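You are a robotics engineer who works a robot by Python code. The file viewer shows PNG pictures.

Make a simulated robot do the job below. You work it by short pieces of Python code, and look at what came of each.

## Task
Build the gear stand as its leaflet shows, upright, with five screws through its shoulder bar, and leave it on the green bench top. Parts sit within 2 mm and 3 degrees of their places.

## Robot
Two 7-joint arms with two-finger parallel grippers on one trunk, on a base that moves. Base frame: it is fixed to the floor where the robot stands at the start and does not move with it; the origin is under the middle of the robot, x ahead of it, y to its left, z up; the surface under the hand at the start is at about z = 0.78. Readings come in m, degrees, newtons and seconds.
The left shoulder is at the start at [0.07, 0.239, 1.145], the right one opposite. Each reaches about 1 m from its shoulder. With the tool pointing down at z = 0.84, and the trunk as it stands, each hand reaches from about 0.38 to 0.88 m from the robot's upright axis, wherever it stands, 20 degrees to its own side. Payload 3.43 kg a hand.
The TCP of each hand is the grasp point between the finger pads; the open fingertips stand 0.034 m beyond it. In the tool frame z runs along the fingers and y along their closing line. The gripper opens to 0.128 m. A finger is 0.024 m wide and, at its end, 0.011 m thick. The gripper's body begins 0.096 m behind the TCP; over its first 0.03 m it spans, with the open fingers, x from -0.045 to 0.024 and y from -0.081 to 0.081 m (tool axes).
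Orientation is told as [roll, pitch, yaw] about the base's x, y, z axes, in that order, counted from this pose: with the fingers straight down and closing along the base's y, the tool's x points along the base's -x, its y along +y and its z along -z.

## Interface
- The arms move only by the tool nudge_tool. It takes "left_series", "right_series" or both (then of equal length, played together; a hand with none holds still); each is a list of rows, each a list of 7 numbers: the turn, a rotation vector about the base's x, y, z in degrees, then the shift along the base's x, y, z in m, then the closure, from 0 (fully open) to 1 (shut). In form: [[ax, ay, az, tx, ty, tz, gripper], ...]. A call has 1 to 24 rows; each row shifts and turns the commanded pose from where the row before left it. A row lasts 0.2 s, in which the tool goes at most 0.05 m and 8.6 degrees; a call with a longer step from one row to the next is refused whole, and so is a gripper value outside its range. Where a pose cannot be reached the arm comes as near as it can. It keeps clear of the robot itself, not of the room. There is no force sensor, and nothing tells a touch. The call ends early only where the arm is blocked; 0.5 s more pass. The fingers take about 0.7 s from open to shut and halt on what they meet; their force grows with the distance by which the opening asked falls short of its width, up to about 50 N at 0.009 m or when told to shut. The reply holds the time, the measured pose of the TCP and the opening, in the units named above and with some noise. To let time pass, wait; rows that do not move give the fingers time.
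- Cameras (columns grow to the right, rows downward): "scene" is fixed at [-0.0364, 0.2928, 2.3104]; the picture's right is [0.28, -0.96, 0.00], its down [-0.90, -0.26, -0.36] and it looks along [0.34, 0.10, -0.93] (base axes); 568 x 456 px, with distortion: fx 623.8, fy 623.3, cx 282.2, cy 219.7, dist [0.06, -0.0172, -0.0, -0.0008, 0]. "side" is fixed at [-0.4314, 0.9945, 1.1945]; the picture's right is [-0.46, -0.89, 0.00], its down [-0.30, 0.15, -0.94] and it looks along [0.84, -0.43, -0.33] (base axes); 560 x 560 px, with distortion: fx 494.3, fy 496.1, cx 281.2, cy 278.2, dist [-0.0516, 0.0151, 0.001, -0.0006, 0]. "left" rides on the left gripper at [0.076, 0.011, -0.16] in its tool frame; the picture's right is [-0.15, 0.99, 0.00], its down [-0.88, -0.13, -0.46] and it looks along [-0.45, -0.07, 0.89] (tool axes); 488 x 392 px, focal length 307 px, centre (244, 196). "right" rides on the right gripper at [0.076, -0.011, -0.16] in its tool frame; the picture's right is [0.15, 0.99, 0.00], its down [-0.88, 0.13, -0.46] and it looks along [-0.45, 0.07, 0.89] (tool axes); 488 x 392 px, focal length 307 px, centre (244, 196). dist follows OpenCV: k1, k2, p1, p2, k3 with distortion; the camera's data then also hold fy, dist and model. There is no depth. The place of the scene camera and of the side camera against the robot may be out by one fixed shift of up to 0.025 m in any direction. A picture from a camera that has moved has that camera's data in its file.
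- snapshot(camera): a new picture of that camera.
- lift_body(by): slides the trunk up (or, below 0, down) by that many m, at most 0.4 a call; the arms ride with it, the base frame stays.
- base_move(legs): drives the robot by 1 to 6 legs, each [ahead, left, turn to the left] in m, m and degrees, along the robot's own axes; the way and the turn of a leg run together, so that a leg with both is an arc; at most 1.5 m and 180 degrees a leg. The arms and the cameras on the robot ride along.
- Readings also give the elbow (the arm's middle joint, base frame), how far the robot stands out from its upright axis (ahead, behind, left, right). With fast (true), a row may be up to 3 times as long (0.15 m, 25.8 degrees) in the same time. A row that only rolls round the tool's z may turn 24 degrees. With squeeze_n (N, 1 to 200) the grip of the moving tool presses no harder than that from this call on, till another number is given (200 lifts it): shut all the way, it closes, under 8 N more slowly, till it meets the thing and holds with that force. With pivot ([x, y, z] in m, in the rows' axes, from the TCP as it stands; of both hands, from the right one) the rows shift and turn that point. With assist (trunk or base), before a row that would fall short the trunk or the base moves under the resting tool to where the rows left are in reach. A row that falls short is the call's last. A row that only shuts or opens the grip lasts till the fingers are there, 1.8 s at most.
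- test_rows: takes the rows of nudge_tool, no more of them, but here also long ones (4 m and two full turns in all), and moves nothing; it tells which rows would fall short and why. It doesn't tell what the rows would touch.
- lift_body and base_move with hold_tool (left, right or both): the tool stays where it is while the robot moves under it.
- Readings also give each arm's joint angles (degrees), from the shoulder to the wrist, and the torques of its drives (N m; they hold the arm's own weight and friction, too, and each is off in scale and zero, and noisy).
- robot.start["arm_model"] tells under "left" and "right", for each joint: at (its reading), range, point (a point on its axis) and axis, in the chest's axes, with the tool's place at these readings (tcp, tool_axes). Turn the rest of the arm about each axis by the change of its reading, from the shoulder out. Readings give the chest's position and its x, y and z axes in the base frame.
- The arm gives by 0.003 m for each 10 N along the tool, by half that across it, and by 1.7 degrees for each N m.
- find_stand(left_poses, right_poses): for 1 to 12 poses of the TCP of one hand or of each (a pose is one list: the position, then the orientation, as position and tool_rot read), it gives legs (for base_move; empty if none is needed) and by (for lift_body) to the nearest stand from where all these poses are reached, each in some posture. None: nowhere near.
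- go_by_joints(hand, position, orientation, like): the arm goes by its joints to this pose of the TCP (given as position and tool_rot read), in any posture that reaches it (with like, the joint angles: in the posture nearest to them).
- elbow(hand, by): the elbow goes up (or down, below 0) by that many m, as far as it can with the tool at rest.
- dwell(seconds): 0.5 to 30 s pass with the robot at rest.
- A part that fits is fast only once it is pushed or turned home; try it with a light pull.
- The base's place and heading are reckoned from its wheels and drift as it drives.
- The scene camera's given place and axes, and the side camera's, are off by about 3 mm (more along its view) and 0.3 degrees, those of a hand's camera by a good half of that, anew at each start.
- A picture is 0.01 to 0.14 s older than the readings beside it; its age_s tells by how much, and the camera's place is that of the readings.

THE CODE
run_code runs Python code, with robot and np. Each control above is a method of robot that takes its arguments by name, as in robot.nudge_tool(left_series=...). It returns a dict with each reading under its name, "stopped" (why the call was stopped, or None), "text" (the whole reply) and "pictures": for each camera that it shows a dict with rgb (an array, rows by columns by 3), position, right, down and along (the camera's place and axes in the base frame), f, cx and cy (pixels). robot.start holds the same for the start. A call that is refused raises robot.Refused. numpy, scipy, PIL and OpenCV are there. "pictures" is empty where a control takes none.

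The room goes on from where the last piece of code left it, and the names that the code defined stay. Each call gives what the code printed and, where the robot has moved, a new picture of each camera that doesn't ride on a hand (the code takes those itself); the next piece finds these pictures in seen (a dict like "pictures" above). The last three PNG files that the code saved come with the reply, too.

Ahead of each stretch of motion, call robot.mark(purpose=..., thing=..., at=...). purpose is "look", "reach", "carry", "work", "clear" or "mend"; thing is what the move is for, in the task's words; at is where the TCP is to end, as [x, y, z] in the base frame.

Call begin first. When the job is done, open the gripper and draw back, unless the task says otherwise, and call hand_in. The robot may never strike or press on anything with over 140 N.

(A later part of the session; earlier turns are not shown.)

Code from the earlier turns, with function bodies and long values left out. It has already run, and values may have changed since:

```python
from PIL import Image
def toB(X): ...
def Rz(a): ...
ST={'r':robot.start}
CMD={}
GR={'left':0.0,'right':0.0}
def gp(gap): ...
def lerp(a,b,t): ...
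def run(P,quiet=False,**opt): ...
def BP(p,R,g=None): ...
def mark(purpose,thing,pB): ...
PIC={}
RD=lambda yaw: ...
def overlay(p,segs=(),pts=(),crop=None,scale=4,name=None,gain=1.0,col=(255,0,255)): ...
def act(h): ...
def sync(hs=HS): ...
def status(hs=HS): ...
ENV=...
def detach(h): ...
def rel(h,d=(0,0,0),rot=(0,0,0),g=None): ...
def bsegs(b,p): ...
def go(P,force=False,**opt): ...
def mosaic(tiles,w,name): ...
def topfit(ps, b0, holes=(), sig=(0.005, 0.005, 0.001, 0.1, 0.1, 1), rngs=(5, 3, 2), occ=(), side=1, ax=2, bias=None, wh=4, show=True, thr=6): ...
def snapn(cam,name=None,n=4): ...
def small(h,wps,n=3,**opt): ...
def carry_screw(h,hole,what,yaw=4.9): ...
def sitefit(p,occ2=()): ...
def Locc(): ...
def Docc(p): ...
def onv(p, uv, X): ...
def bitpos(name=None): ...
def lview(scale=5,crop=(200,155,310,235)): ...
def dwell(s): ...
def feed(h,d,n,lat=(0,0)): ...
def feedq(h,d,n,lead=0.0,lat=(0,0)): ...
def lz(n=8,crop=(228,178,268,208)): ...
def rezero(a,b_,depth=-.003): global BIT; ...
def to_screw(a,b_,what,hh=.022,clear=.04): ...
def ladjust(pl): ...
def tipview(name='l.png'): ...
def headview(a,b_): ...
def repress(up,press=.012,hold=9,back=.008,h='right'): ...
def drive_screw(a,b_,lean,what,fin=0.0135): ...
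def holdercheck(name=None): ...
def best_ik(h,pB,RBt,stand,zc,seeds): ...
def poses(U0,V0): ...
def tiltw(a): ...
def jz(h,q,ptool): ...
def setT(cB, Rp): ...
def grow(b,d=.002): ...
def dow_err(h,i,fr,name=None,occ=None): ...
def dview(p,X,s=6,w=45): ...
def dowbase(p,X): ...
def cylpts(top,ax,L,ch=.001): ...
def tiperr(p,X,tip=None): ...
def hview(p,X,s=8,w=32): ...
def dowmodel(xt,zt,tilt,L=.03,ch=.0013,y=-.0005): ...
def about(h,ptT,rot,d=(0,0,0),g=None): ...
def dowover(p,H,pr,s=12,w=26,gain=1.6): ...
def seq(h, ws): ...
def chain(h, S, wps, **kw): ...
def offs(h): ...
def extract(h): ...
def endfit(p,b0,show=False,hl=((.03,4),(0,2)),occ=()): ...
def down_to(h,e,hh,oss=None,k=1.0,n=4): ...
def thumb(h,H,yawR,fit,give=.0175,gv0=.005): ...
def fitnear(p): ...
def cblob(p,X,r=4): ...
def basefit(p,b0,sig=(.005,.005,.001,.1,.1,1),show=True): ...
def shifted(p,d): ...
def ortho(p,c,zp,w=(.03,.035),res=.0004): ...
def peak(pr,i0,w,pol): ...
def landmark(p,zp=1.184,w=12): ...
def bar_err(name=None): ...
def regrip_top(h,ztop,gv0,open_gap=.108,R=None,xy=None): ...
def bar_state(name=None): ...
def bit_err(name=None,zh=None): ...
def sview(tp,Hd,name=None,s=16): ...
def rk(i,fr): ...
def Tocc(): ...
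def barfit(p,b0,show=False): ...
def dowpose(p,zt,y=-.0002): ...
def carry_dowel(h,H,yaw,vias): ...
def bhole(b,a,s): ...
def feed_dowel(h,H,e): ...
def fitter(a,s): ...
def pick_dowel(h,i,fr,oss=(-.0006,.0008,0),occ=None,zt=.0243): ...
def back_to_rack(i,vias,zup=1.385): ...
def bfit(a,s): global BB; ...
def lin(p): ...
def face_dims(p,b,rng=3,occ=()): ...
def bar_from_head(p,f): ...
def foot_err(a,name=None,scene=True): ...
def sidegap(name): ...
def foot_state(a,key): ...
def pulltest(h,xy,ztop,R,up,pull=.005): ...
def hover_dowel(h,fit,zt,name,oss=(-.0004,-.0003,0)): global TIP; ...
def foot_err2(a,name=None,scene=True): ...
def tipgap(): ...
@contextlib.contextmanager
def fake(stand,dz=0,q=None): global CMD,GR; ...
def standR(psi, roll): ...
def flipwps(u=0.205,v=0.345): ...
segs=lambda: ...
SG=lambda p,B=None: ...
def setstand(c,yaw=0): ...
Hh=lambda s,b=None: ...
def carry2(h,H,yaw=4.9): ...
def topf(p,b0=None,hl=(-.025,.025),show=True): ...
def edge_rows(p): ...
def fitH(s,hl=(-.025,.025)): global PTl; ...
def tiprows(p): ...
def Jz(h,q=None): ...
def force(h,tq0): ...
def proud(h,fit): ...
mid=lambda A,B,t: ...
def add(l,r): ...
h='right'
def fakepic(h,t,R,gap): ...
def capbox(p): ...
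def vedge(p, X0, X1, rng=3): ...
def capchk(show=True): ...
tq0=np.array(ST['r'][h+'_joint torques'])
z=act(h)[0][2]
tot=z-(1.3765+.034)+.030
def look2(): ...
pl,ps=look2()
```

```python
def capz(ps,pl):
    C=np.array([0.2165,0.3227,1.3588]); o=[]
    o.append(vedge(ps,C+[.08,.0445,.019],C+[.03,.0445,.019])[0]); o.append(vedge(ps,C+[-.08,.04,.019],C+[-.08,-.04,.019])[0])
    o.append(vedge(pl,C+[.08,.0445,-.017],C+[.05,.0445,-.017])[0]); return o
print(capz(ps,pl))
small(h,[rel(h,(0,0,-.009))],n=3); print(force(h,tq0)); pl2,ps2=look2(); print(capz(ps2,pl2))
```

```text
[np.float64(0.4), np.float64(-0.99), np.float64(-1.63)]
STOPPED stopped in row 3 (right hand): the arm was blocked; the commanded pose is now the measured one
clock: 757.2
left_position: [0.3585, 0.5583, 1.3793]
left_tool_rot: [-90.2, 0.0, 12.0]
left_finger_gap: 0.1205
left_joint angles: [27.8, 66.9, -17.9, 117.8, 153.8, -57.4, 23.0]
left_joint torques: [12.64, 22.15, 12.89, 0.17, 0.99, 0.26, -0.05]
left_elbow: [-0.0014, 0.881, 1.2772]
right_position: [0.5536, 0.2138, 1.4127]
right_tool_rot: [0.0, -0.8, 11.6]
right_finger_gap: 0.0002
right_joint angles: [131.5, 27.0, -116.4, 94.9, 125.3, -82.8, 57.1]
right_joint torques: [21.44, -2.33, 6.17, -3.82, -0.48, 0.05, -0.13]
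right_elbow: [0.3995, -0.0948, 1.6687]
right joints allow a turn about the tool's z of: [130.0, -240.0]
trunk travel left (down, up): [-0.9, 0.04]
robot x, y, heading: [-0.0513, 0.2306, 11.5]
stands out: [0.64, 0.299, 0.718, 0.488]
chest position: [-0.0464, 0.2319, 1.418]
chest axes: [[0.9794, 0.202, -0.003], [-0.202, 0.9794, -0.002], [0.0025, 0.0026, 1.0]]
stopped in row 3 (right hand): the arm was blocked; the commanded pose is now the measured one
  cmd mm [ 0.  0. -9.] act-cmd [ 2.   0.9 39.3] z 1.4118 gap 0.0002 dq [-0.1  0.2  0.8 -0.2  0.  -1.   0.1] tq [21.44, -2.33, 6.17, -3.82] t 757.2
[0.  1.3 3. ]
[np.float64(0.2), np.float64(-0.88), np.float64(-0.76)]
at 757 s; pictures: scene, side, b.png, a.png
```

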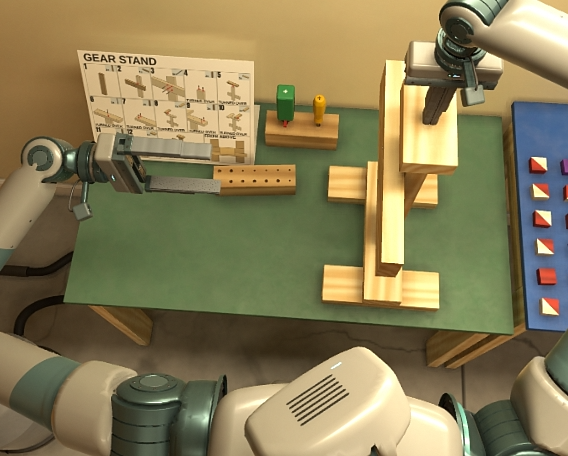

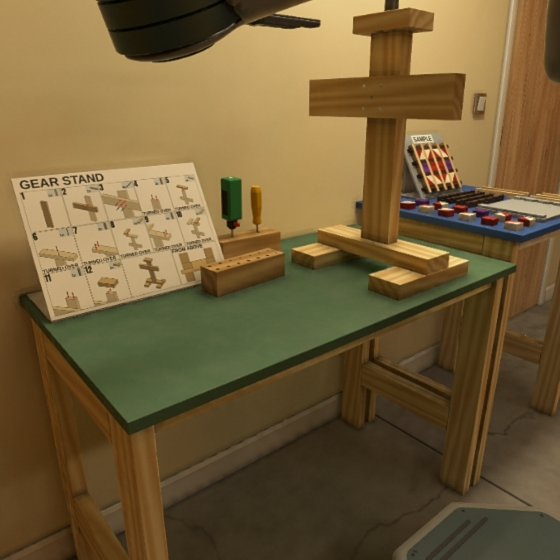

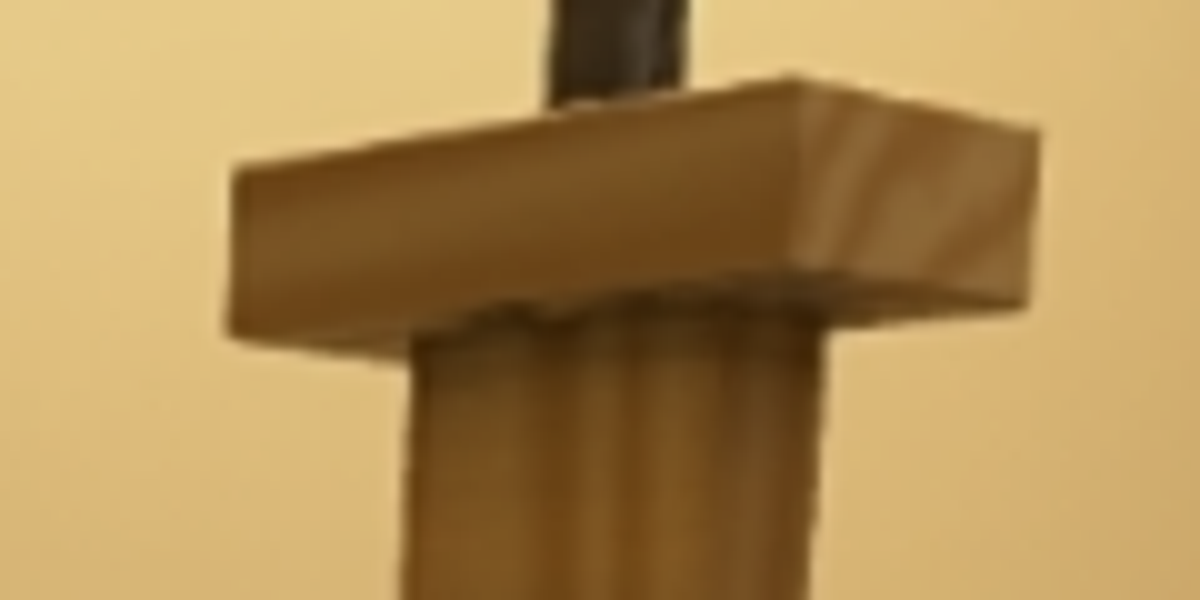

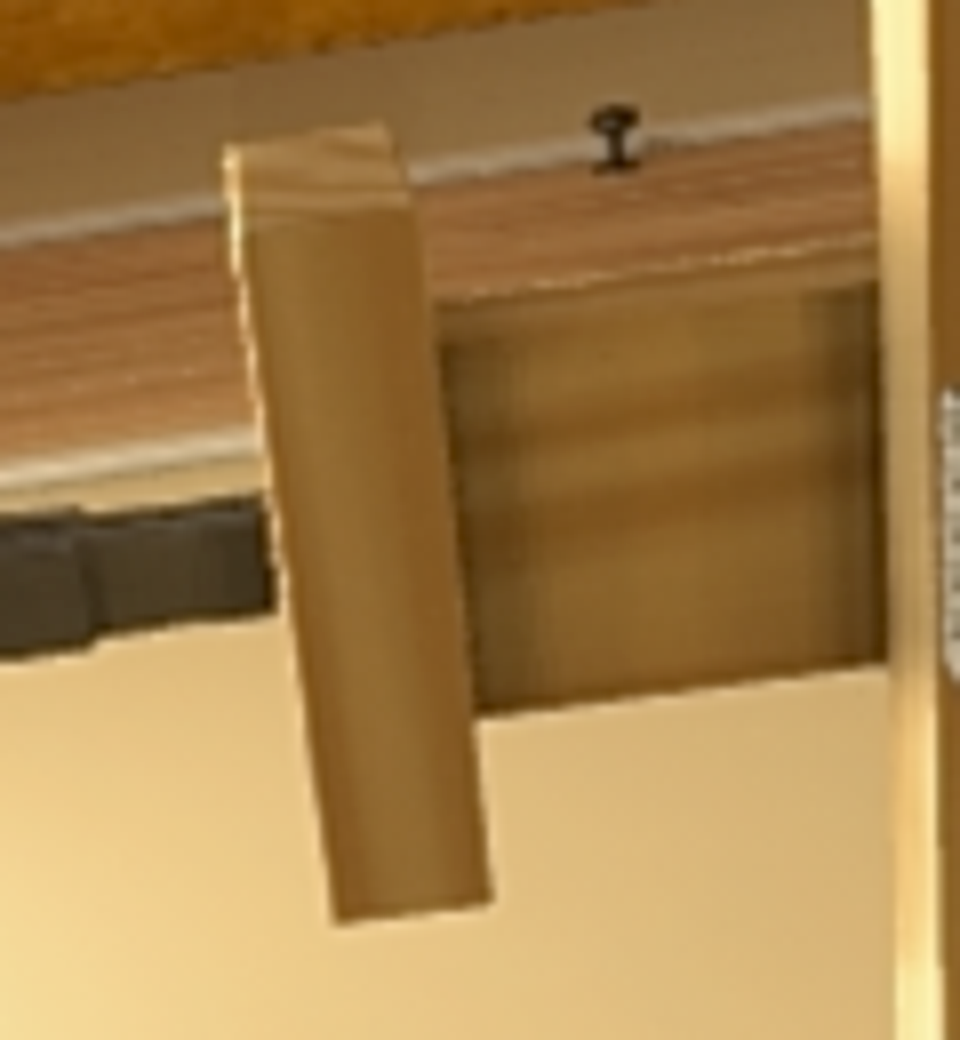

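```python
sync(); GR['right']=1.0
ENV['cap']=(np.array([0.2165,0.3227,1.3588]),Rz(-.13),np.array([.08,.0445,.019]))
tq0=np.array(ST['r'][h+'_joint torques'])
xy=(0.2165,0.3227); ztop=1.3778; R=RD(-.2)
a=(CMD[h][0],CMD[h][1],1.0); w1=BP((xy[0],xy[1],ztop+.034+.005),R,1.0); w1o=(w1[0],w1[1],gp(.11)); w2=BP((xy[0],xy[1],ztop+.008),R,gp(.11))
run({h:[a,lerp(a,w1,.6),w1,w1o,lerp(w1o,w2,.3),lerp(w1o,w2,.75),w2,(w2[0],w2[1],1.0)]},True)
z0=act(h)[0][2]; o0=offs(h)[2]; tq0=np.array(ST['r'][h+'_joint torques']); print('gap',ST['r'][h+'_finger_gap'],'tq',tq0)
small(h,[rel(h,(0,0,.007))],n=3); print('  rose mm %.1f, pull by give %.1f mm'%((act(h)[0][2]-z0)*1000,(o0-offs(h)[2])*1000),force(h,tq0))
pl3,ps3=look2(); print(capz(ps3,pl3))
```

```text
gap 0.0887 tq [22.33 -1.51  7.03 -3.58 -0.11 -0.68 -0.23]
  cmd mm [0. 0. 7.] act-cmd [ 1.5 -0.9 -8.5] z 1.3843 gap 0.0887 dq [ 0.1  0.2  0.1  0.3 -0.1  0.   0.1] tq [30.57, -0.11, 10.6, -5.64] t 761.1
  rose mm 0.0, pull by give 7.0 mm [  1.5   2.3 -15.3]
[np.float64(0.3), np.float64(-0.91), np.float64(-1.21)]
at 761 s; pictures: scene, side, b.png, a.png
```

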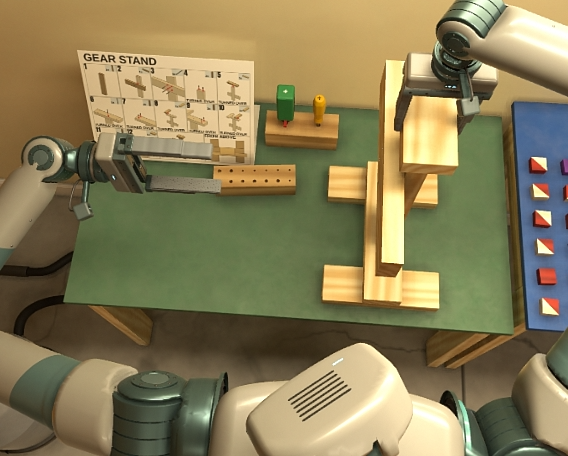

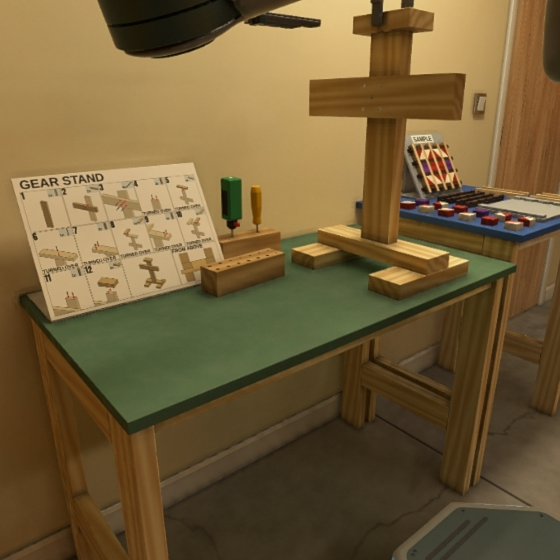

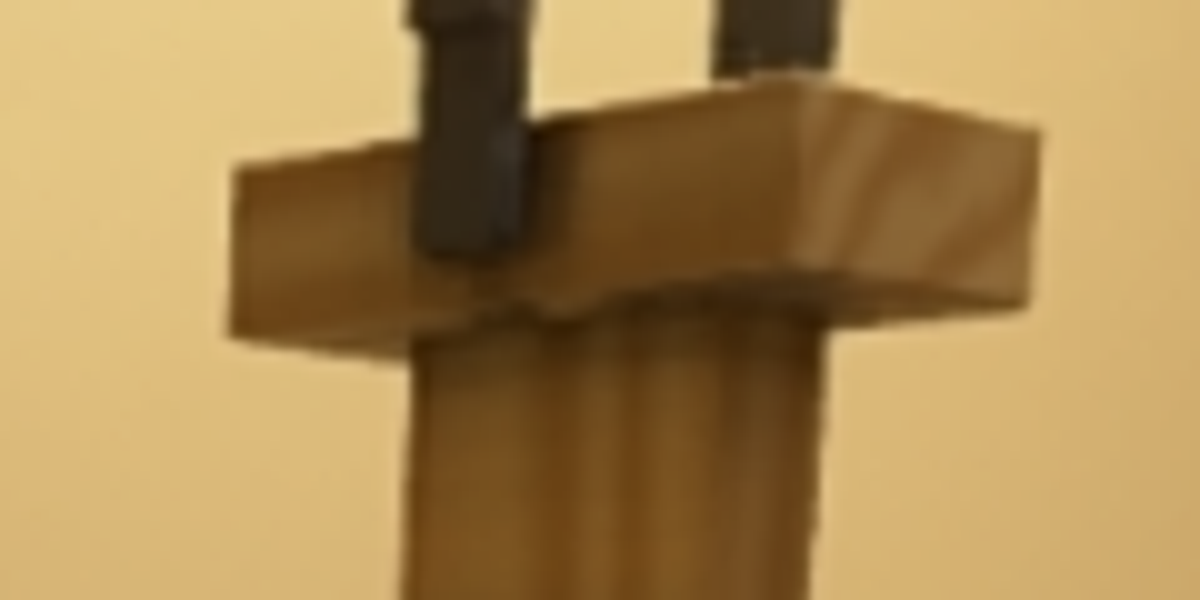

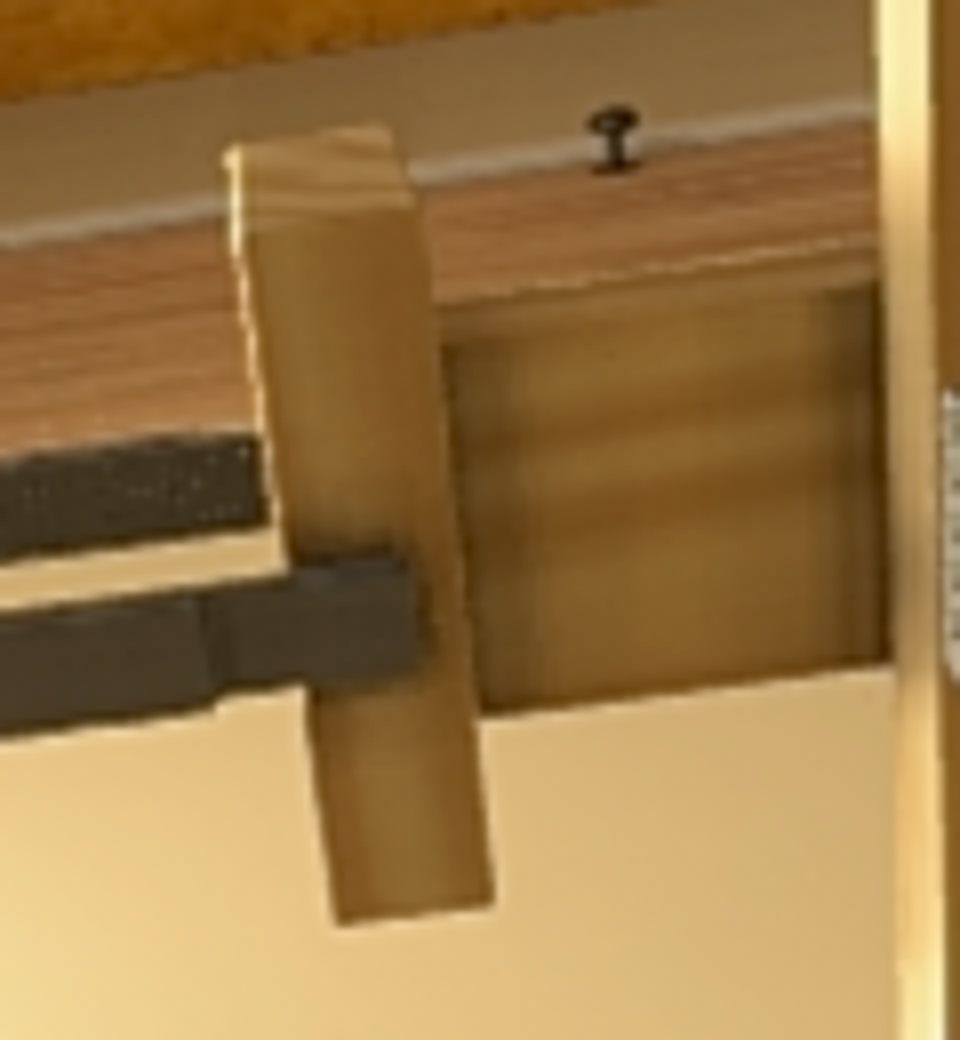

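```python
E=np.array([0.11,0.09,1.40]); mark('clear','cap',E)
a=(CMD[h][0],CMD[h][1],1.0); w0=rel(h,(0,0,-.0065),g=1.0); w0o=(w0[0],w0[1],gp(.118)); c=toB(w0[0])
P=chain(h,[a,lerp(a,w0,.6),w0,w0o],[BP((c[0],c[1],1.45),RD(0)),BP((0.16,0.19,1.45),RD(0),0.0),BP(E,RD(0),0.0)],speed=.75)
go(P)
pl=snapn('left','L150',5); ps=snapn('side','D150',5); pc=snapn('scene','S150',5); pr_=snapn('right','R150',3)
print(capz(ps,pl))
overlay(ps,crop=(270,0,500,320),scale=4,name='a.png',gain=1.15); overlay(pc,crop=(240,40,520,335),scale=4,name='b.png'); mosaic([overlay(pl,scale=2,gain=1.15),overlay(pr_,scale=2)],2,'c.png')
```

```text
right q min [ 130.   27. -123.   93.  118.  -94.   47.] max [ 143.   60. -116.  114.  127.  -80.   58.] end [ 143.   60. -123.  114.  118.  -94.   47.] err 0.0000 elbow end [-0.14 -0.13  1.6 ]
near (of 13): r.tip~cap -0.000@2; r.fin~cap 0.014@2; r.tip~post 0.027@2
test: 13 rows: every row is in reach
t 765.1 rows 13
right B [0.1103 0.0873 1.3994] rpyB [ 0.1 -0.4 -0.4] gap 0.1274 | act-cmd mm [ 0.3 -2.7 -0.6] deg [ 0.09 -0.4  -0.37] rd-act [-0.6 -1.4 -0.4]
   q [143.1, 60.5, -123.2, 113.9, 117.3, -93.6, 47.0] tq [15.55, -14.1, 8.16, -3.13, 0.04, -0.01, 0.03] elb [-0.15 -0.14  1.6 ]
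[np.float64(-0.01), np.float64(-1.21), np.float64(-1.22)]
at 765 s; pictures: scene, side, a.png, b.png, c.png
```

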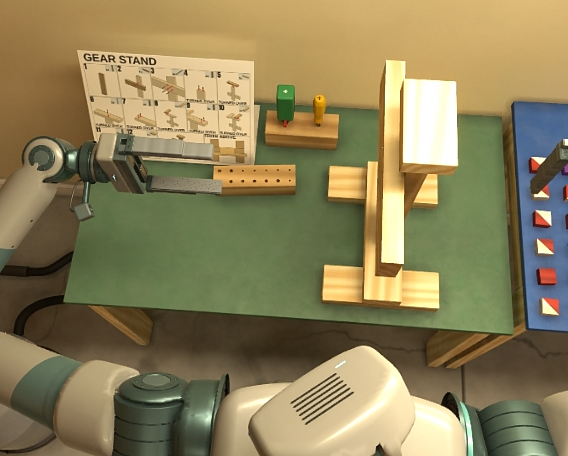

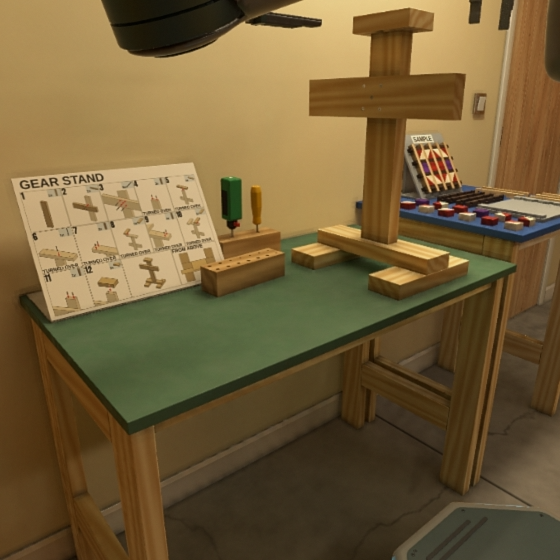

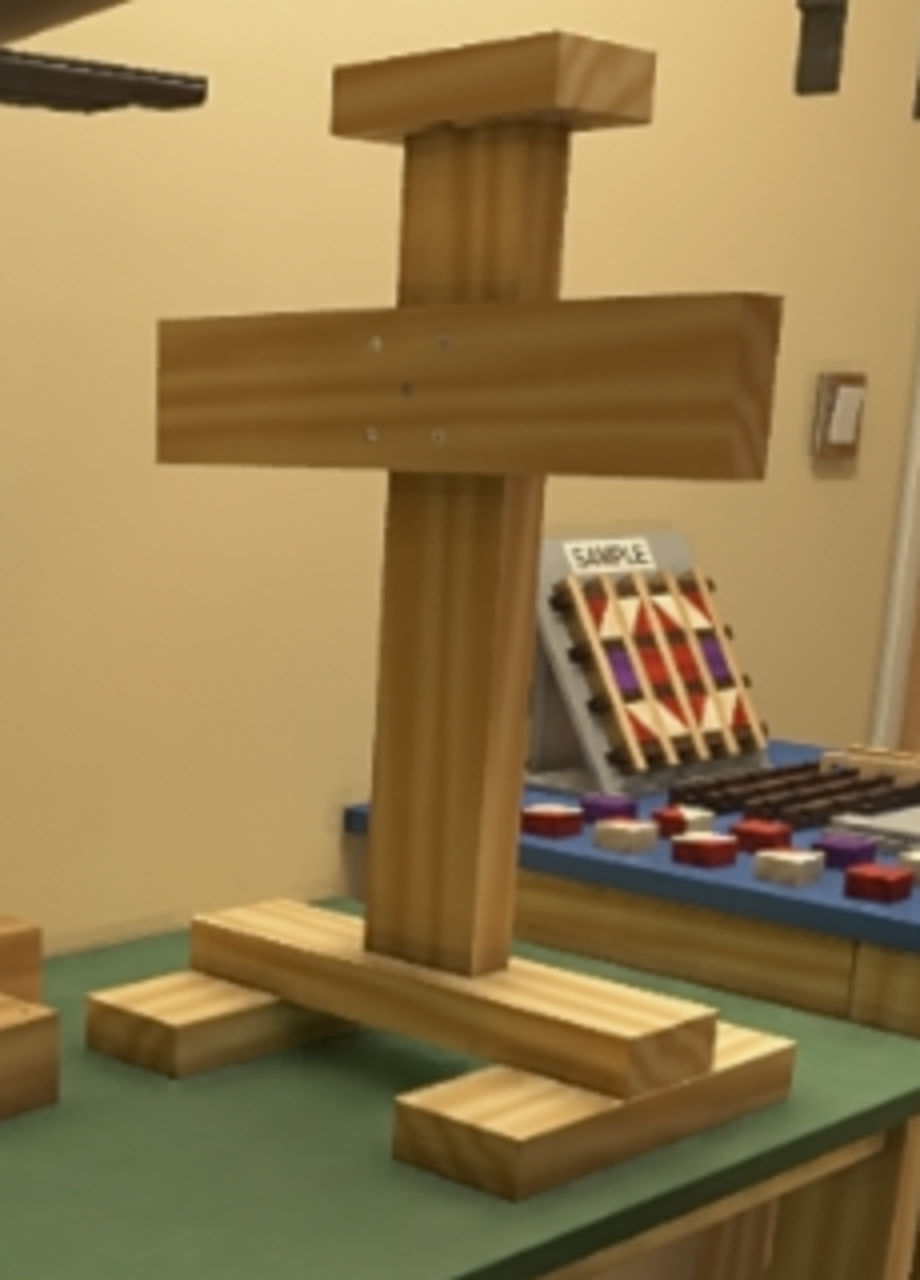

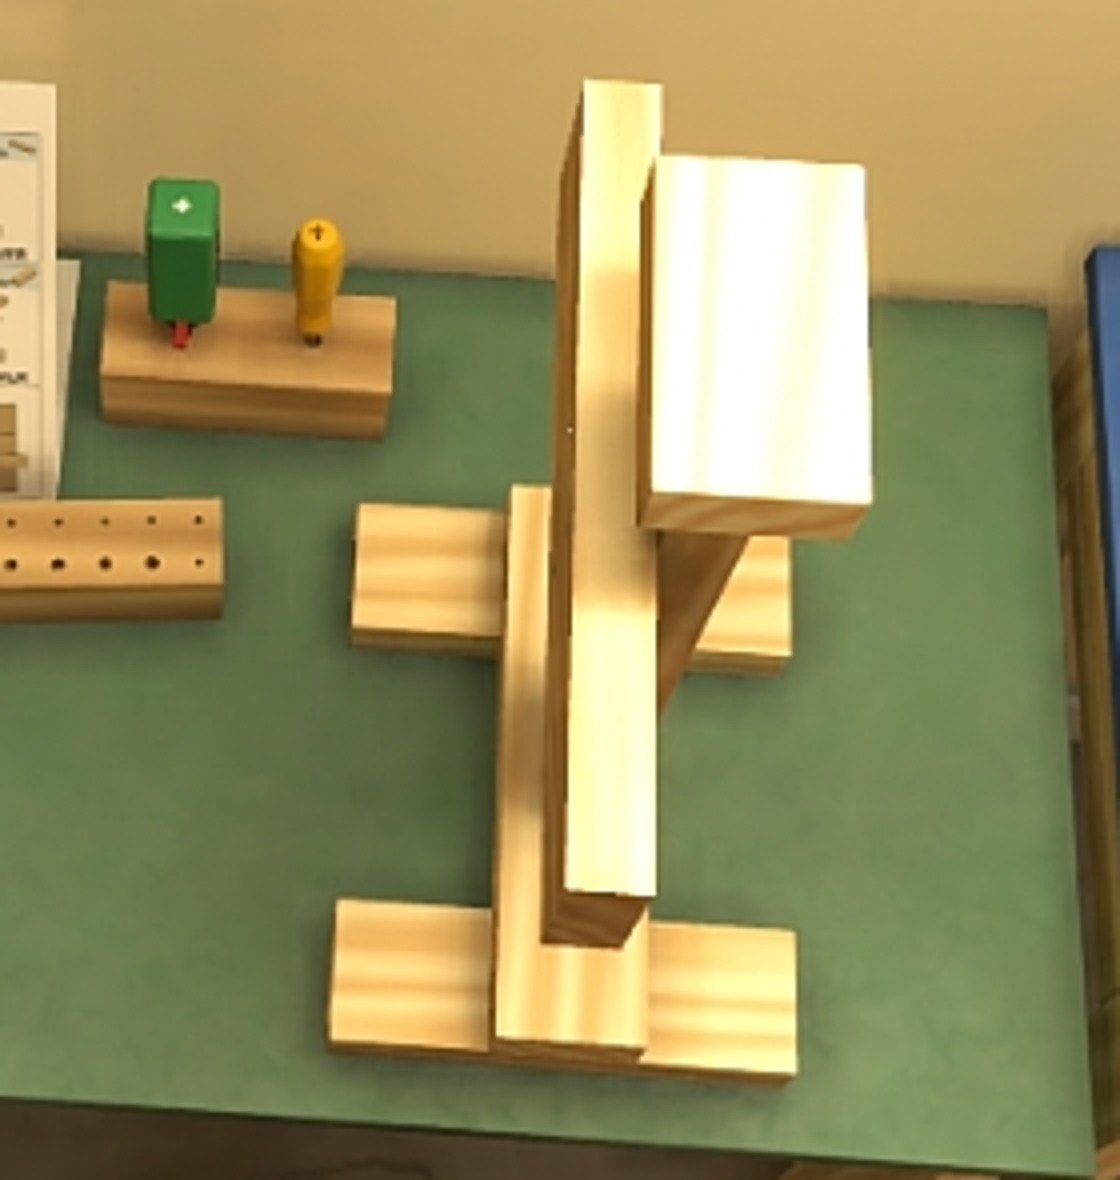

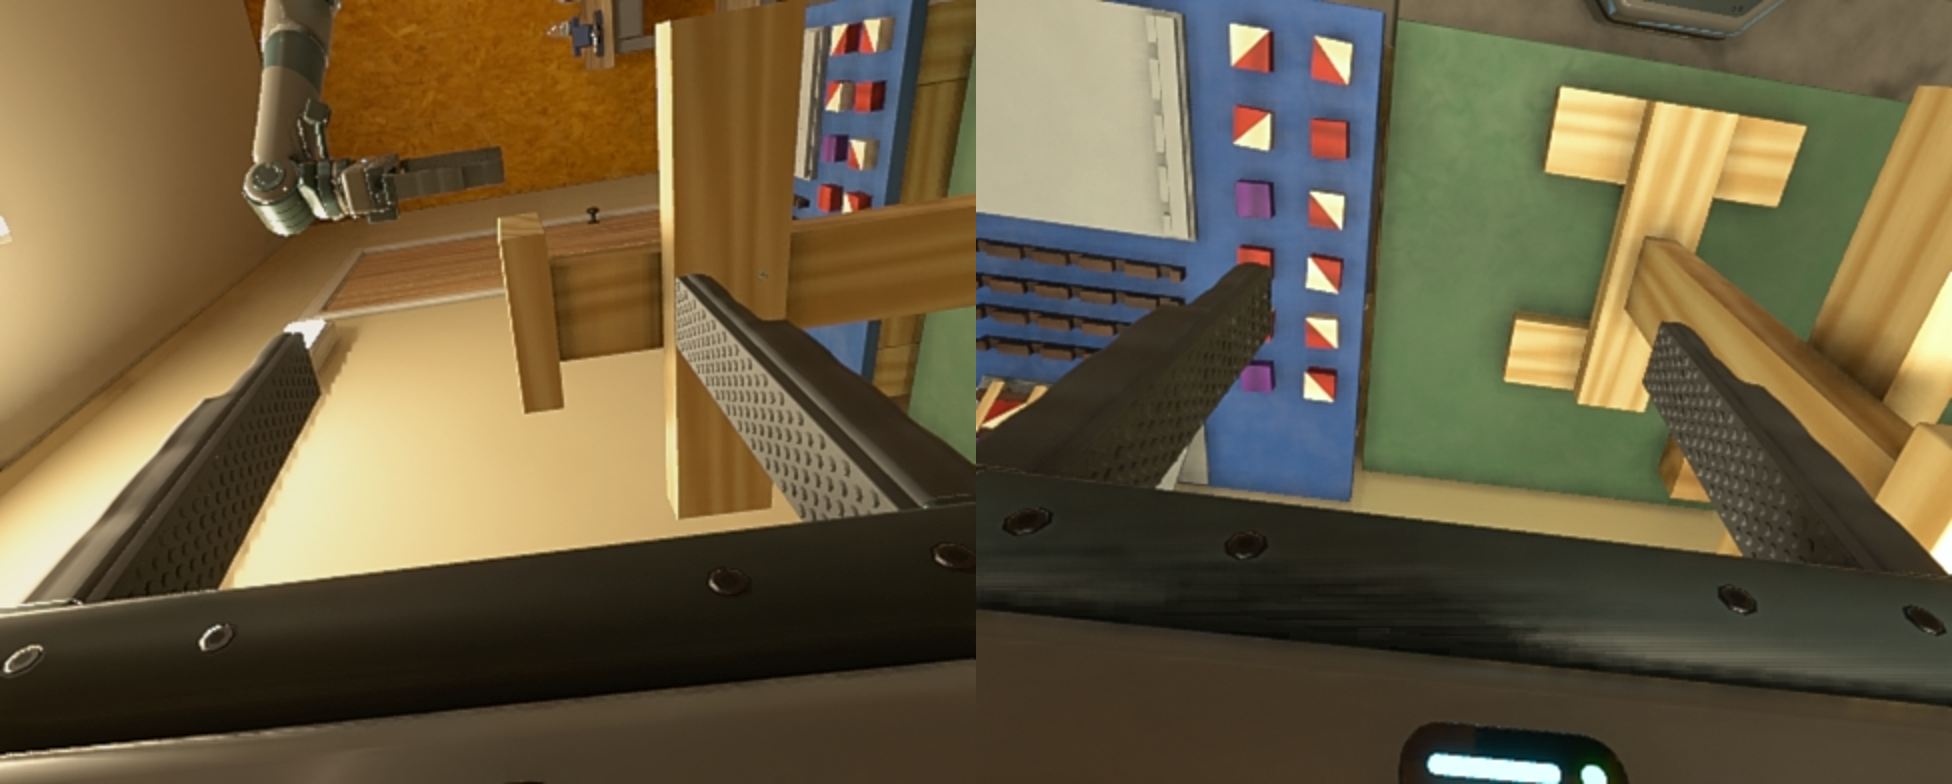

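```python
setstand((0.2163,0.3226),-.13)
Bx={k:ENV[k] for k in ('footN','footF','base','shoulder','post','cap')}
res={}
for n in ('footN','footF','base','shoulder','cap'):
    b=Bx[n]; b=(b[0]+[.0007,.004,0],b[1],b[2]); occ=[grow((o[0]+[.0007,.004,0],o[1],o[2]),.003) for k,o in Bx.items() if k!=n and o[0][2]>b[0][2]+.01]
    print(n,end=' '); res[n]=topfit([lin(pc)],b,sig=(.004,.004,.0001,.02,.02,1),rngs=(3,2,2),occ=occ,thr=4)
for n in ('footN','footF','base'):
    b=Bx[n]; occ=[grow(o,.003) for k,o in Bx.items() if k!=n and o[0][2]>b[0][2]+.01]
    print('R',n,end=' '); topfit([lin(pr_)],b,sig=(.004,.004,.0001,.02,.02,1),rngs=(4,2,2),occ=occ,thr=4)
sg=[s for k,b in Bx.items() for s in bsegs(b,ps)]
overlay(ps,segs=sg,crop=(280,200,480,310),scale=7,name='a.png',gain=1.15)
overlay(PIC['R144'],crop=(320,150,488,290),scale=7,name='b.png')
im=Image.open('b.png').rotate(180); im.save('b.png')
print(ST['r']['left_finger_gap'],ST['r']['right_finger_gap'])
```

```text
footN face [0.0814 0.3258 0.7985] d mm [-0.1 -1.1 -0. ] deg [ 0.   -0.   -0.08] bias -0.12 med px 0.07 edges [(0, 16), (1, 31), (2, 16), (3, 30)]
footF face [0.3524 0.3248 0.7985] d mm [-0.1 -1.5 -0. ] deg [-0.    0.   -0.13] bias -0.23 med px 0.05 edges [(0, 15), (1, 24), (2, 12), (3, 12)]
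base face [0.2169 0.3259 0.8365] d mm [-0.1 -0.7 -0. ] deg [ 0.   -0.   -0.01] bias 0.04 med px 0.08 edges [(0, 54), (1, 17), (2, 10), (3, 3)]
shoulder face [0.2196 0.3635 1.195 ] d mm [ 2.5 -1.1  0. ] deg [ 0.   -0.01 -0.14] bias 0.35 med px 0.09 edges [(0, 73), (1, 10), (2, 34), (3, 9)]
cap face [0.2165 0.3267 1.3588] d mm [-0.7  0.  -0. ] deg [ 0.   -0.   -0.04] bias 0.04 med px 0.08 edges [(0, 35), (1, 25), (2, 36), (3, 23)]
R footN face [0.0793 0.3231 0.7985] d mm [-1.5  0.1 -0. ] deg [-0.   -0.    0.06] bias -0.11 med px 0.05 edges [(0, 20), (1, 27), (2, 20), (3, 28)]
R footF face [0.3501 0.3229 0.7985] d mm [-1.7  0.6 -0. ] deg [0.   0.   0.07] bias 0.04 med px 0.06 edges [(1, 12), (2, 14), (3, 13)]
R base face [0.2149 0.3232 0.8365] d mm [-1.4  0.6  0. ] deg [-0.   -0.    0.06] bias 0.08 med px 0.04 edges [(0, 26), (1, 19), (2, 61), (3, 14)]
0.1205 0.1274
at 765 s; pictures: a.png, b.png
```

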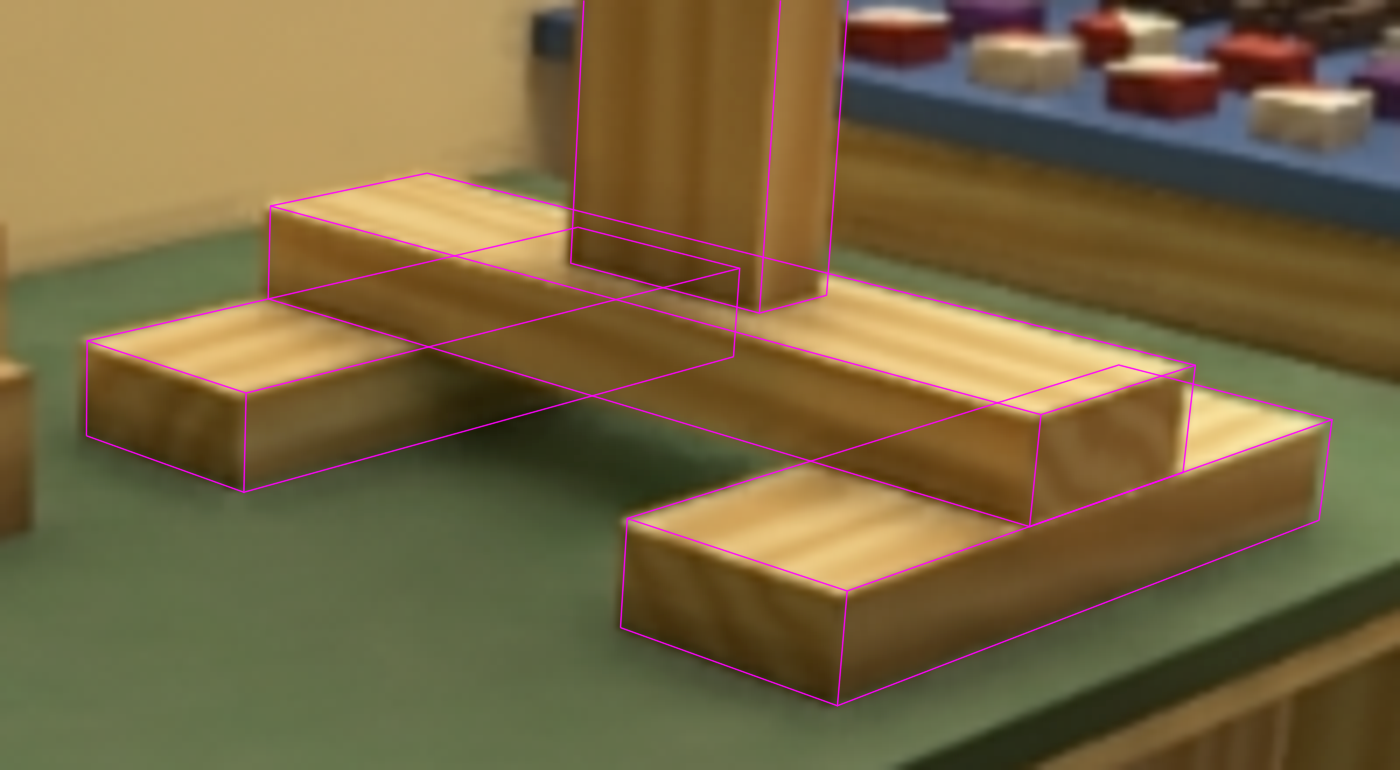

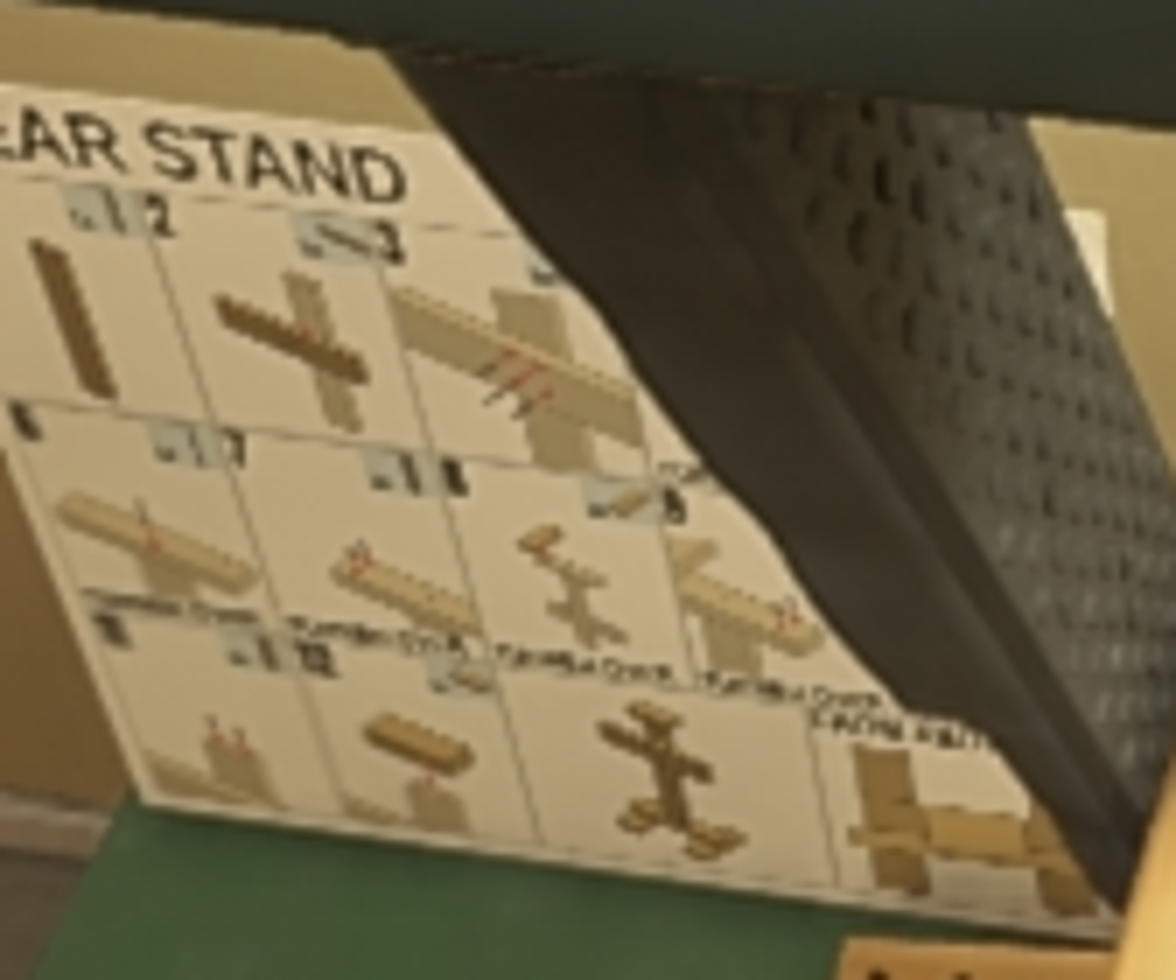

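```python
S=Bx['shoulder'][0]; Pc=Bx['post'][0]
print('side top/bottom',vedge(ps,S+[-.2,.019,.0445],S+[-.08,.019,.0445],4),vedge(ps,S+[.08,.019,.0445],S+[.2,.019,.0445],4),vedge(ps,S+[-.2,.019,-.0445],S+[-.08,.019,-.0445],4),vedge(ps,S+[.08,.019,-.0445],S+[.2,.019,-.0445],4))
print('side ends',vedge(ps,S+[.21,.019,-.035],S+[.21,.019,.04]),vedge(ps,S+[-.21,-.019,-.035],S+[-.21,-.019,.04]))
for z in (-.10,.085):
    print('side post',z,vedge(ps,np.r_[Pc[:2],S[2]]+[.0445,.019,z-.025],np.r_[Pc[:2],S[2]]+[.0445,.019,z+.025]),vedge(ps,np.r_[Pc[:2],S[2]]+[-.0445,-.019,z-.025],np.r_[Pc[:2],S[2]]+[-.0445,-.019,z+.025]))
print('left ends',vedge(pl,S+[.21,.019,-.035],S+[.21,.019,.04],4),vedge(pl,S+[-.21,-.019,-.035],S+[-.21,-.019,.04],4))
print('left post',vedge(pl,np.r_[Pc[:2],S[2]]+[.0445,.019,.06],np.r_[Pc[:2],S[2]]+[.0445,.019,.12]),vedge(pl,np.r_[Pc[:2],S[2]]+[-.0445,-.019,.06],np.r_[Pc[:2],S[2]]+[-.0445,-.019,.12]))
b=(S+[.0007,.004,.004],Bx['shoulder'][1],Bx['shoulder'][2]); bb=topfit([lin(pc)],b,sig=(.004,.004,.0001,.02,.02,1),rngs=(3,2,2),occ=[grow((Bx['cap'][0]+[.0007,.004,0],)+Bx['cap'][1:],.003)],thr=4); print(face_dims(lin(pc),bb))
overlay(ps,segs=bsegs(Bx['shoulder'],ps)+bsegs(Bx['post'],ps)+bsegs(Bx['cap'],ps),crop=(295,0,480,135),scale=7,name='a.png',gain=1.15)
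```

```text
side top/bottom (np.float64(-5.48), array([ 0.  , -0.06, -1.  ]), 33, np.float64(0.25)) (np.float64(-4.94), array([ 0.  , -0.06, -1.  ]), 23, np.float64(0.33)) (np.float64(-5.02), array([ 0.  ,  0.04, -1.  ]), 32, np.float64(0.11)) (np.float64(-5.02), array([ 0.  ,  0.04, -1.  ]), 23, np.float64(0.1))
side ends (np.float64(2.25), array([ 0.68,  0.73, -0.  ]), 20, np.float64(0.13)) (np.float64(1.39), array([ 0.86,  0.52, -0.  ]), 25, np.float64(0.19))
side post -0.1 (np.float64(2.1), array([ 0.76,  0.66, -0.  ]), 15, np.float64(0.23)) (np.float64(1.51), array([ 0.8,  0.6, -0. ]), 15, np.float64(3.58))
side post 0.085 (np.float64(1.34), array([ 0.76,  0.66, -0.  ]), 16, np.float64(0.11)) (np.float64(1.45), array([ 0.8,  0.6, -0. ]), 17, np.float64(0.2))
left ends (nan, None) (np.float64(-1.51), array([ 1.  , -0.03,  0.  ]), 9, np.float64(0.95))
left post (np.float64(-0.54), array([ 0.91,  0.42, -0.  ]), 23, np.float64(0.13)) (np.float64(1.39), array([ 0.97,  0.26, -0.  ]), 23, np.float64(0.21))
face [0.2177 0.3642 1.199 ] d mm [ 0.7 -0.4  0. ] deg [ 0.   -0.   -0.11] bias 0.22 med px 0.08 edges [(0, 73), (1, 10), (2, 35), (3, 9)]
[ 210.71 -210.58   19.25  -19.12]
at 765 s; pictures: a.png
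```

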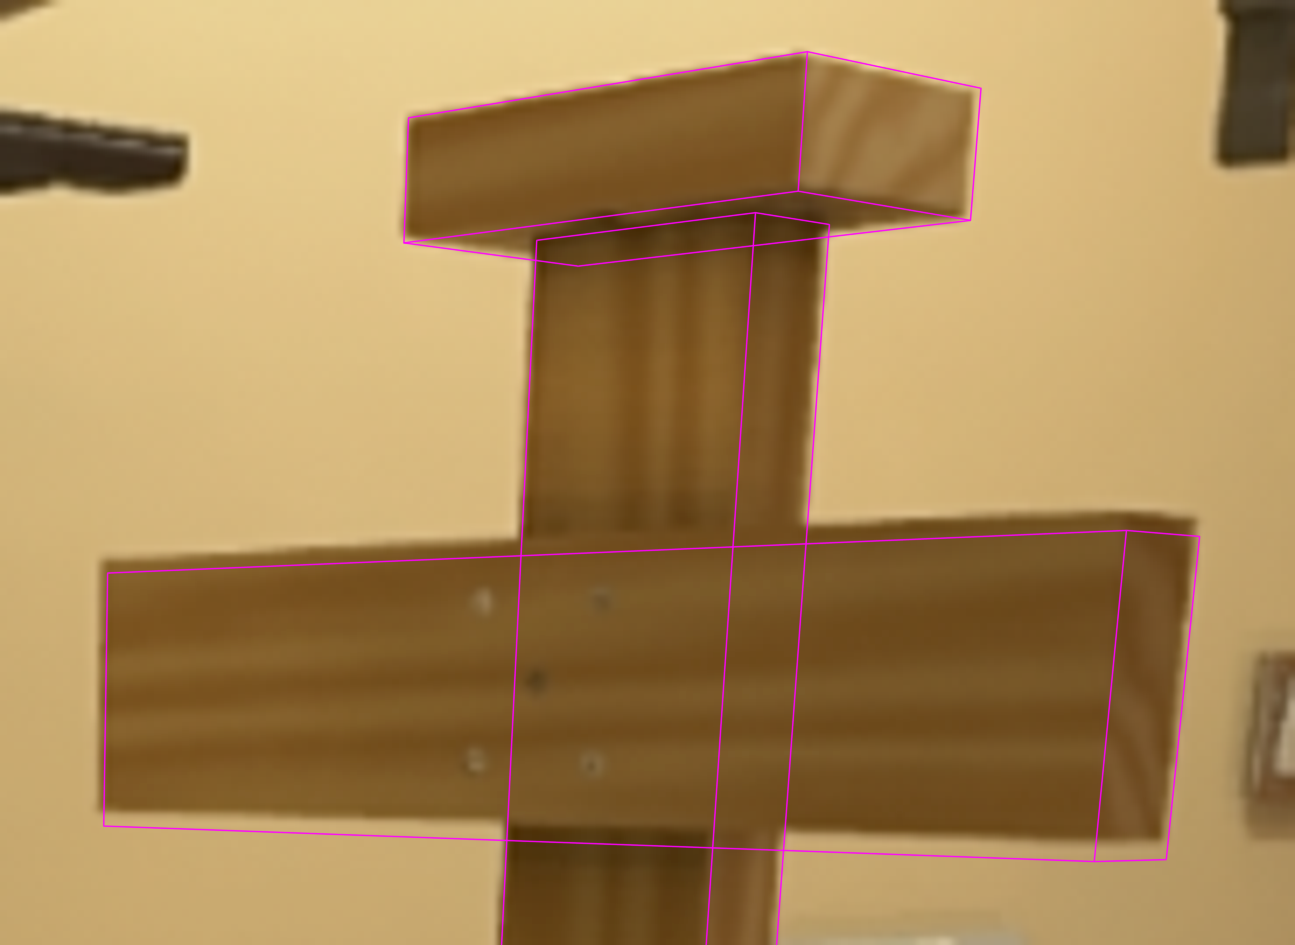

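```python
C=np.array([0.2165,0.3227,1.3588])+np.r_[np.array([.78,.62])*.0015,0]; Pt=np.array([0.2163,0.3226,1.3398])+np.r_[np.array([.78,.62])*.0015,0]
def zed(p,A,B,rng=2.5):
    o,n,k,s=vedge(p,np.array(A),np.array(B),rng); return round(float(o/n[2]),2),k,float(s)
d0=PIC['D144']
print('post top  ',zed(d0,Pt+[-.018,.019,0],Pt+[.012,.019,0]),zed(d0,Pt+[.028,.019,0],Pt+[.044,.019,0]),zed(d0,Pt+[-.0445,.010,0],Pt+[-.0445,-.019,0]))
for nm,pp in (('final',ps),('pressed',ps2)):
    print(nm,'cap top   ',zed(pp,C+[.08,.0445,.019],C+[.02,.0445,.019]),zed(pp,C+[-.08,.04,.019],C+[-.08,-.044,.019]))
    print(nm,'cap bottom',zed(pp,C+[.08,.044,-.019],C+[.08,-.02,-.019]),zed(pp,C+[-.08,-.0445,-.019],C+[-.03,-.0445,-.019]))
d1=PIC['D145']; C1=C+[-.002,0,0.0181+.002]
print('hover cap top',zed(d1,C1+[.08,.0445,.019],C1+[.03,.0445,.019]),'bottom',zed(d1,C1+[.08,.044,-.019],C1+[.08,-.044,-.019]),zed(d1,C1+[-.08,-.0445,-.019],C1+[-.03,-.0445,-.019]))
mosaic([overlay(d0,crop=(345,0,440,50),scale=12,gain=1.6),overlay(ps,crop=(345,0,440,50),scale=12,gain=1.6)],1,'a.png')
```

```text
post top   (0.53, 8, 0.15) (1.08, 4, 0.08) (0.78, 6, 0.08)
final cap top    (-0.18, 14, 0.18) (-0.9, 17, 0.13)
final cap bottom (1.32, 13, 0.12) (0.95, 13, 0.22)
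pressed cap top    (0.02, 14, 0.13) (-0.57, 17, 0.13)
pressed cap bottom (1.29, 13, 0.1) (0.88, 13, 0.22)
Traceback (most recent call last):
  File "code262", line 10, in <module>
    print('hover cap top',zed(d1,C1+[.08,.0445,.019],C1+[.03,.0445,.019]),'bottom',zed(d1,C1+[.08,.044,-.019],C1+[.08,-.044,-.019]),zed(d1,C1+[-.08,-.0445,-.019],C1+[-.03,-.0445,-.019]))
                          ~~~^^^^^^^^^^^^^^^^^^^^^^^^^^^^^^^^^^^^^^^^^^^^
  File "code262", line 3, in zed
    o,n,k,s=vedge(p,np.array(A),np.array(B),rng); return round(float(o/n[2]),2),k,float(s)
    ^^^^^^^
ValueError: not enough values to unpack (expected 4, got 2)
at 765 s; pictures: none, as the robot has not moved
```

Request:
hand_in()

```text
Handed in.
```

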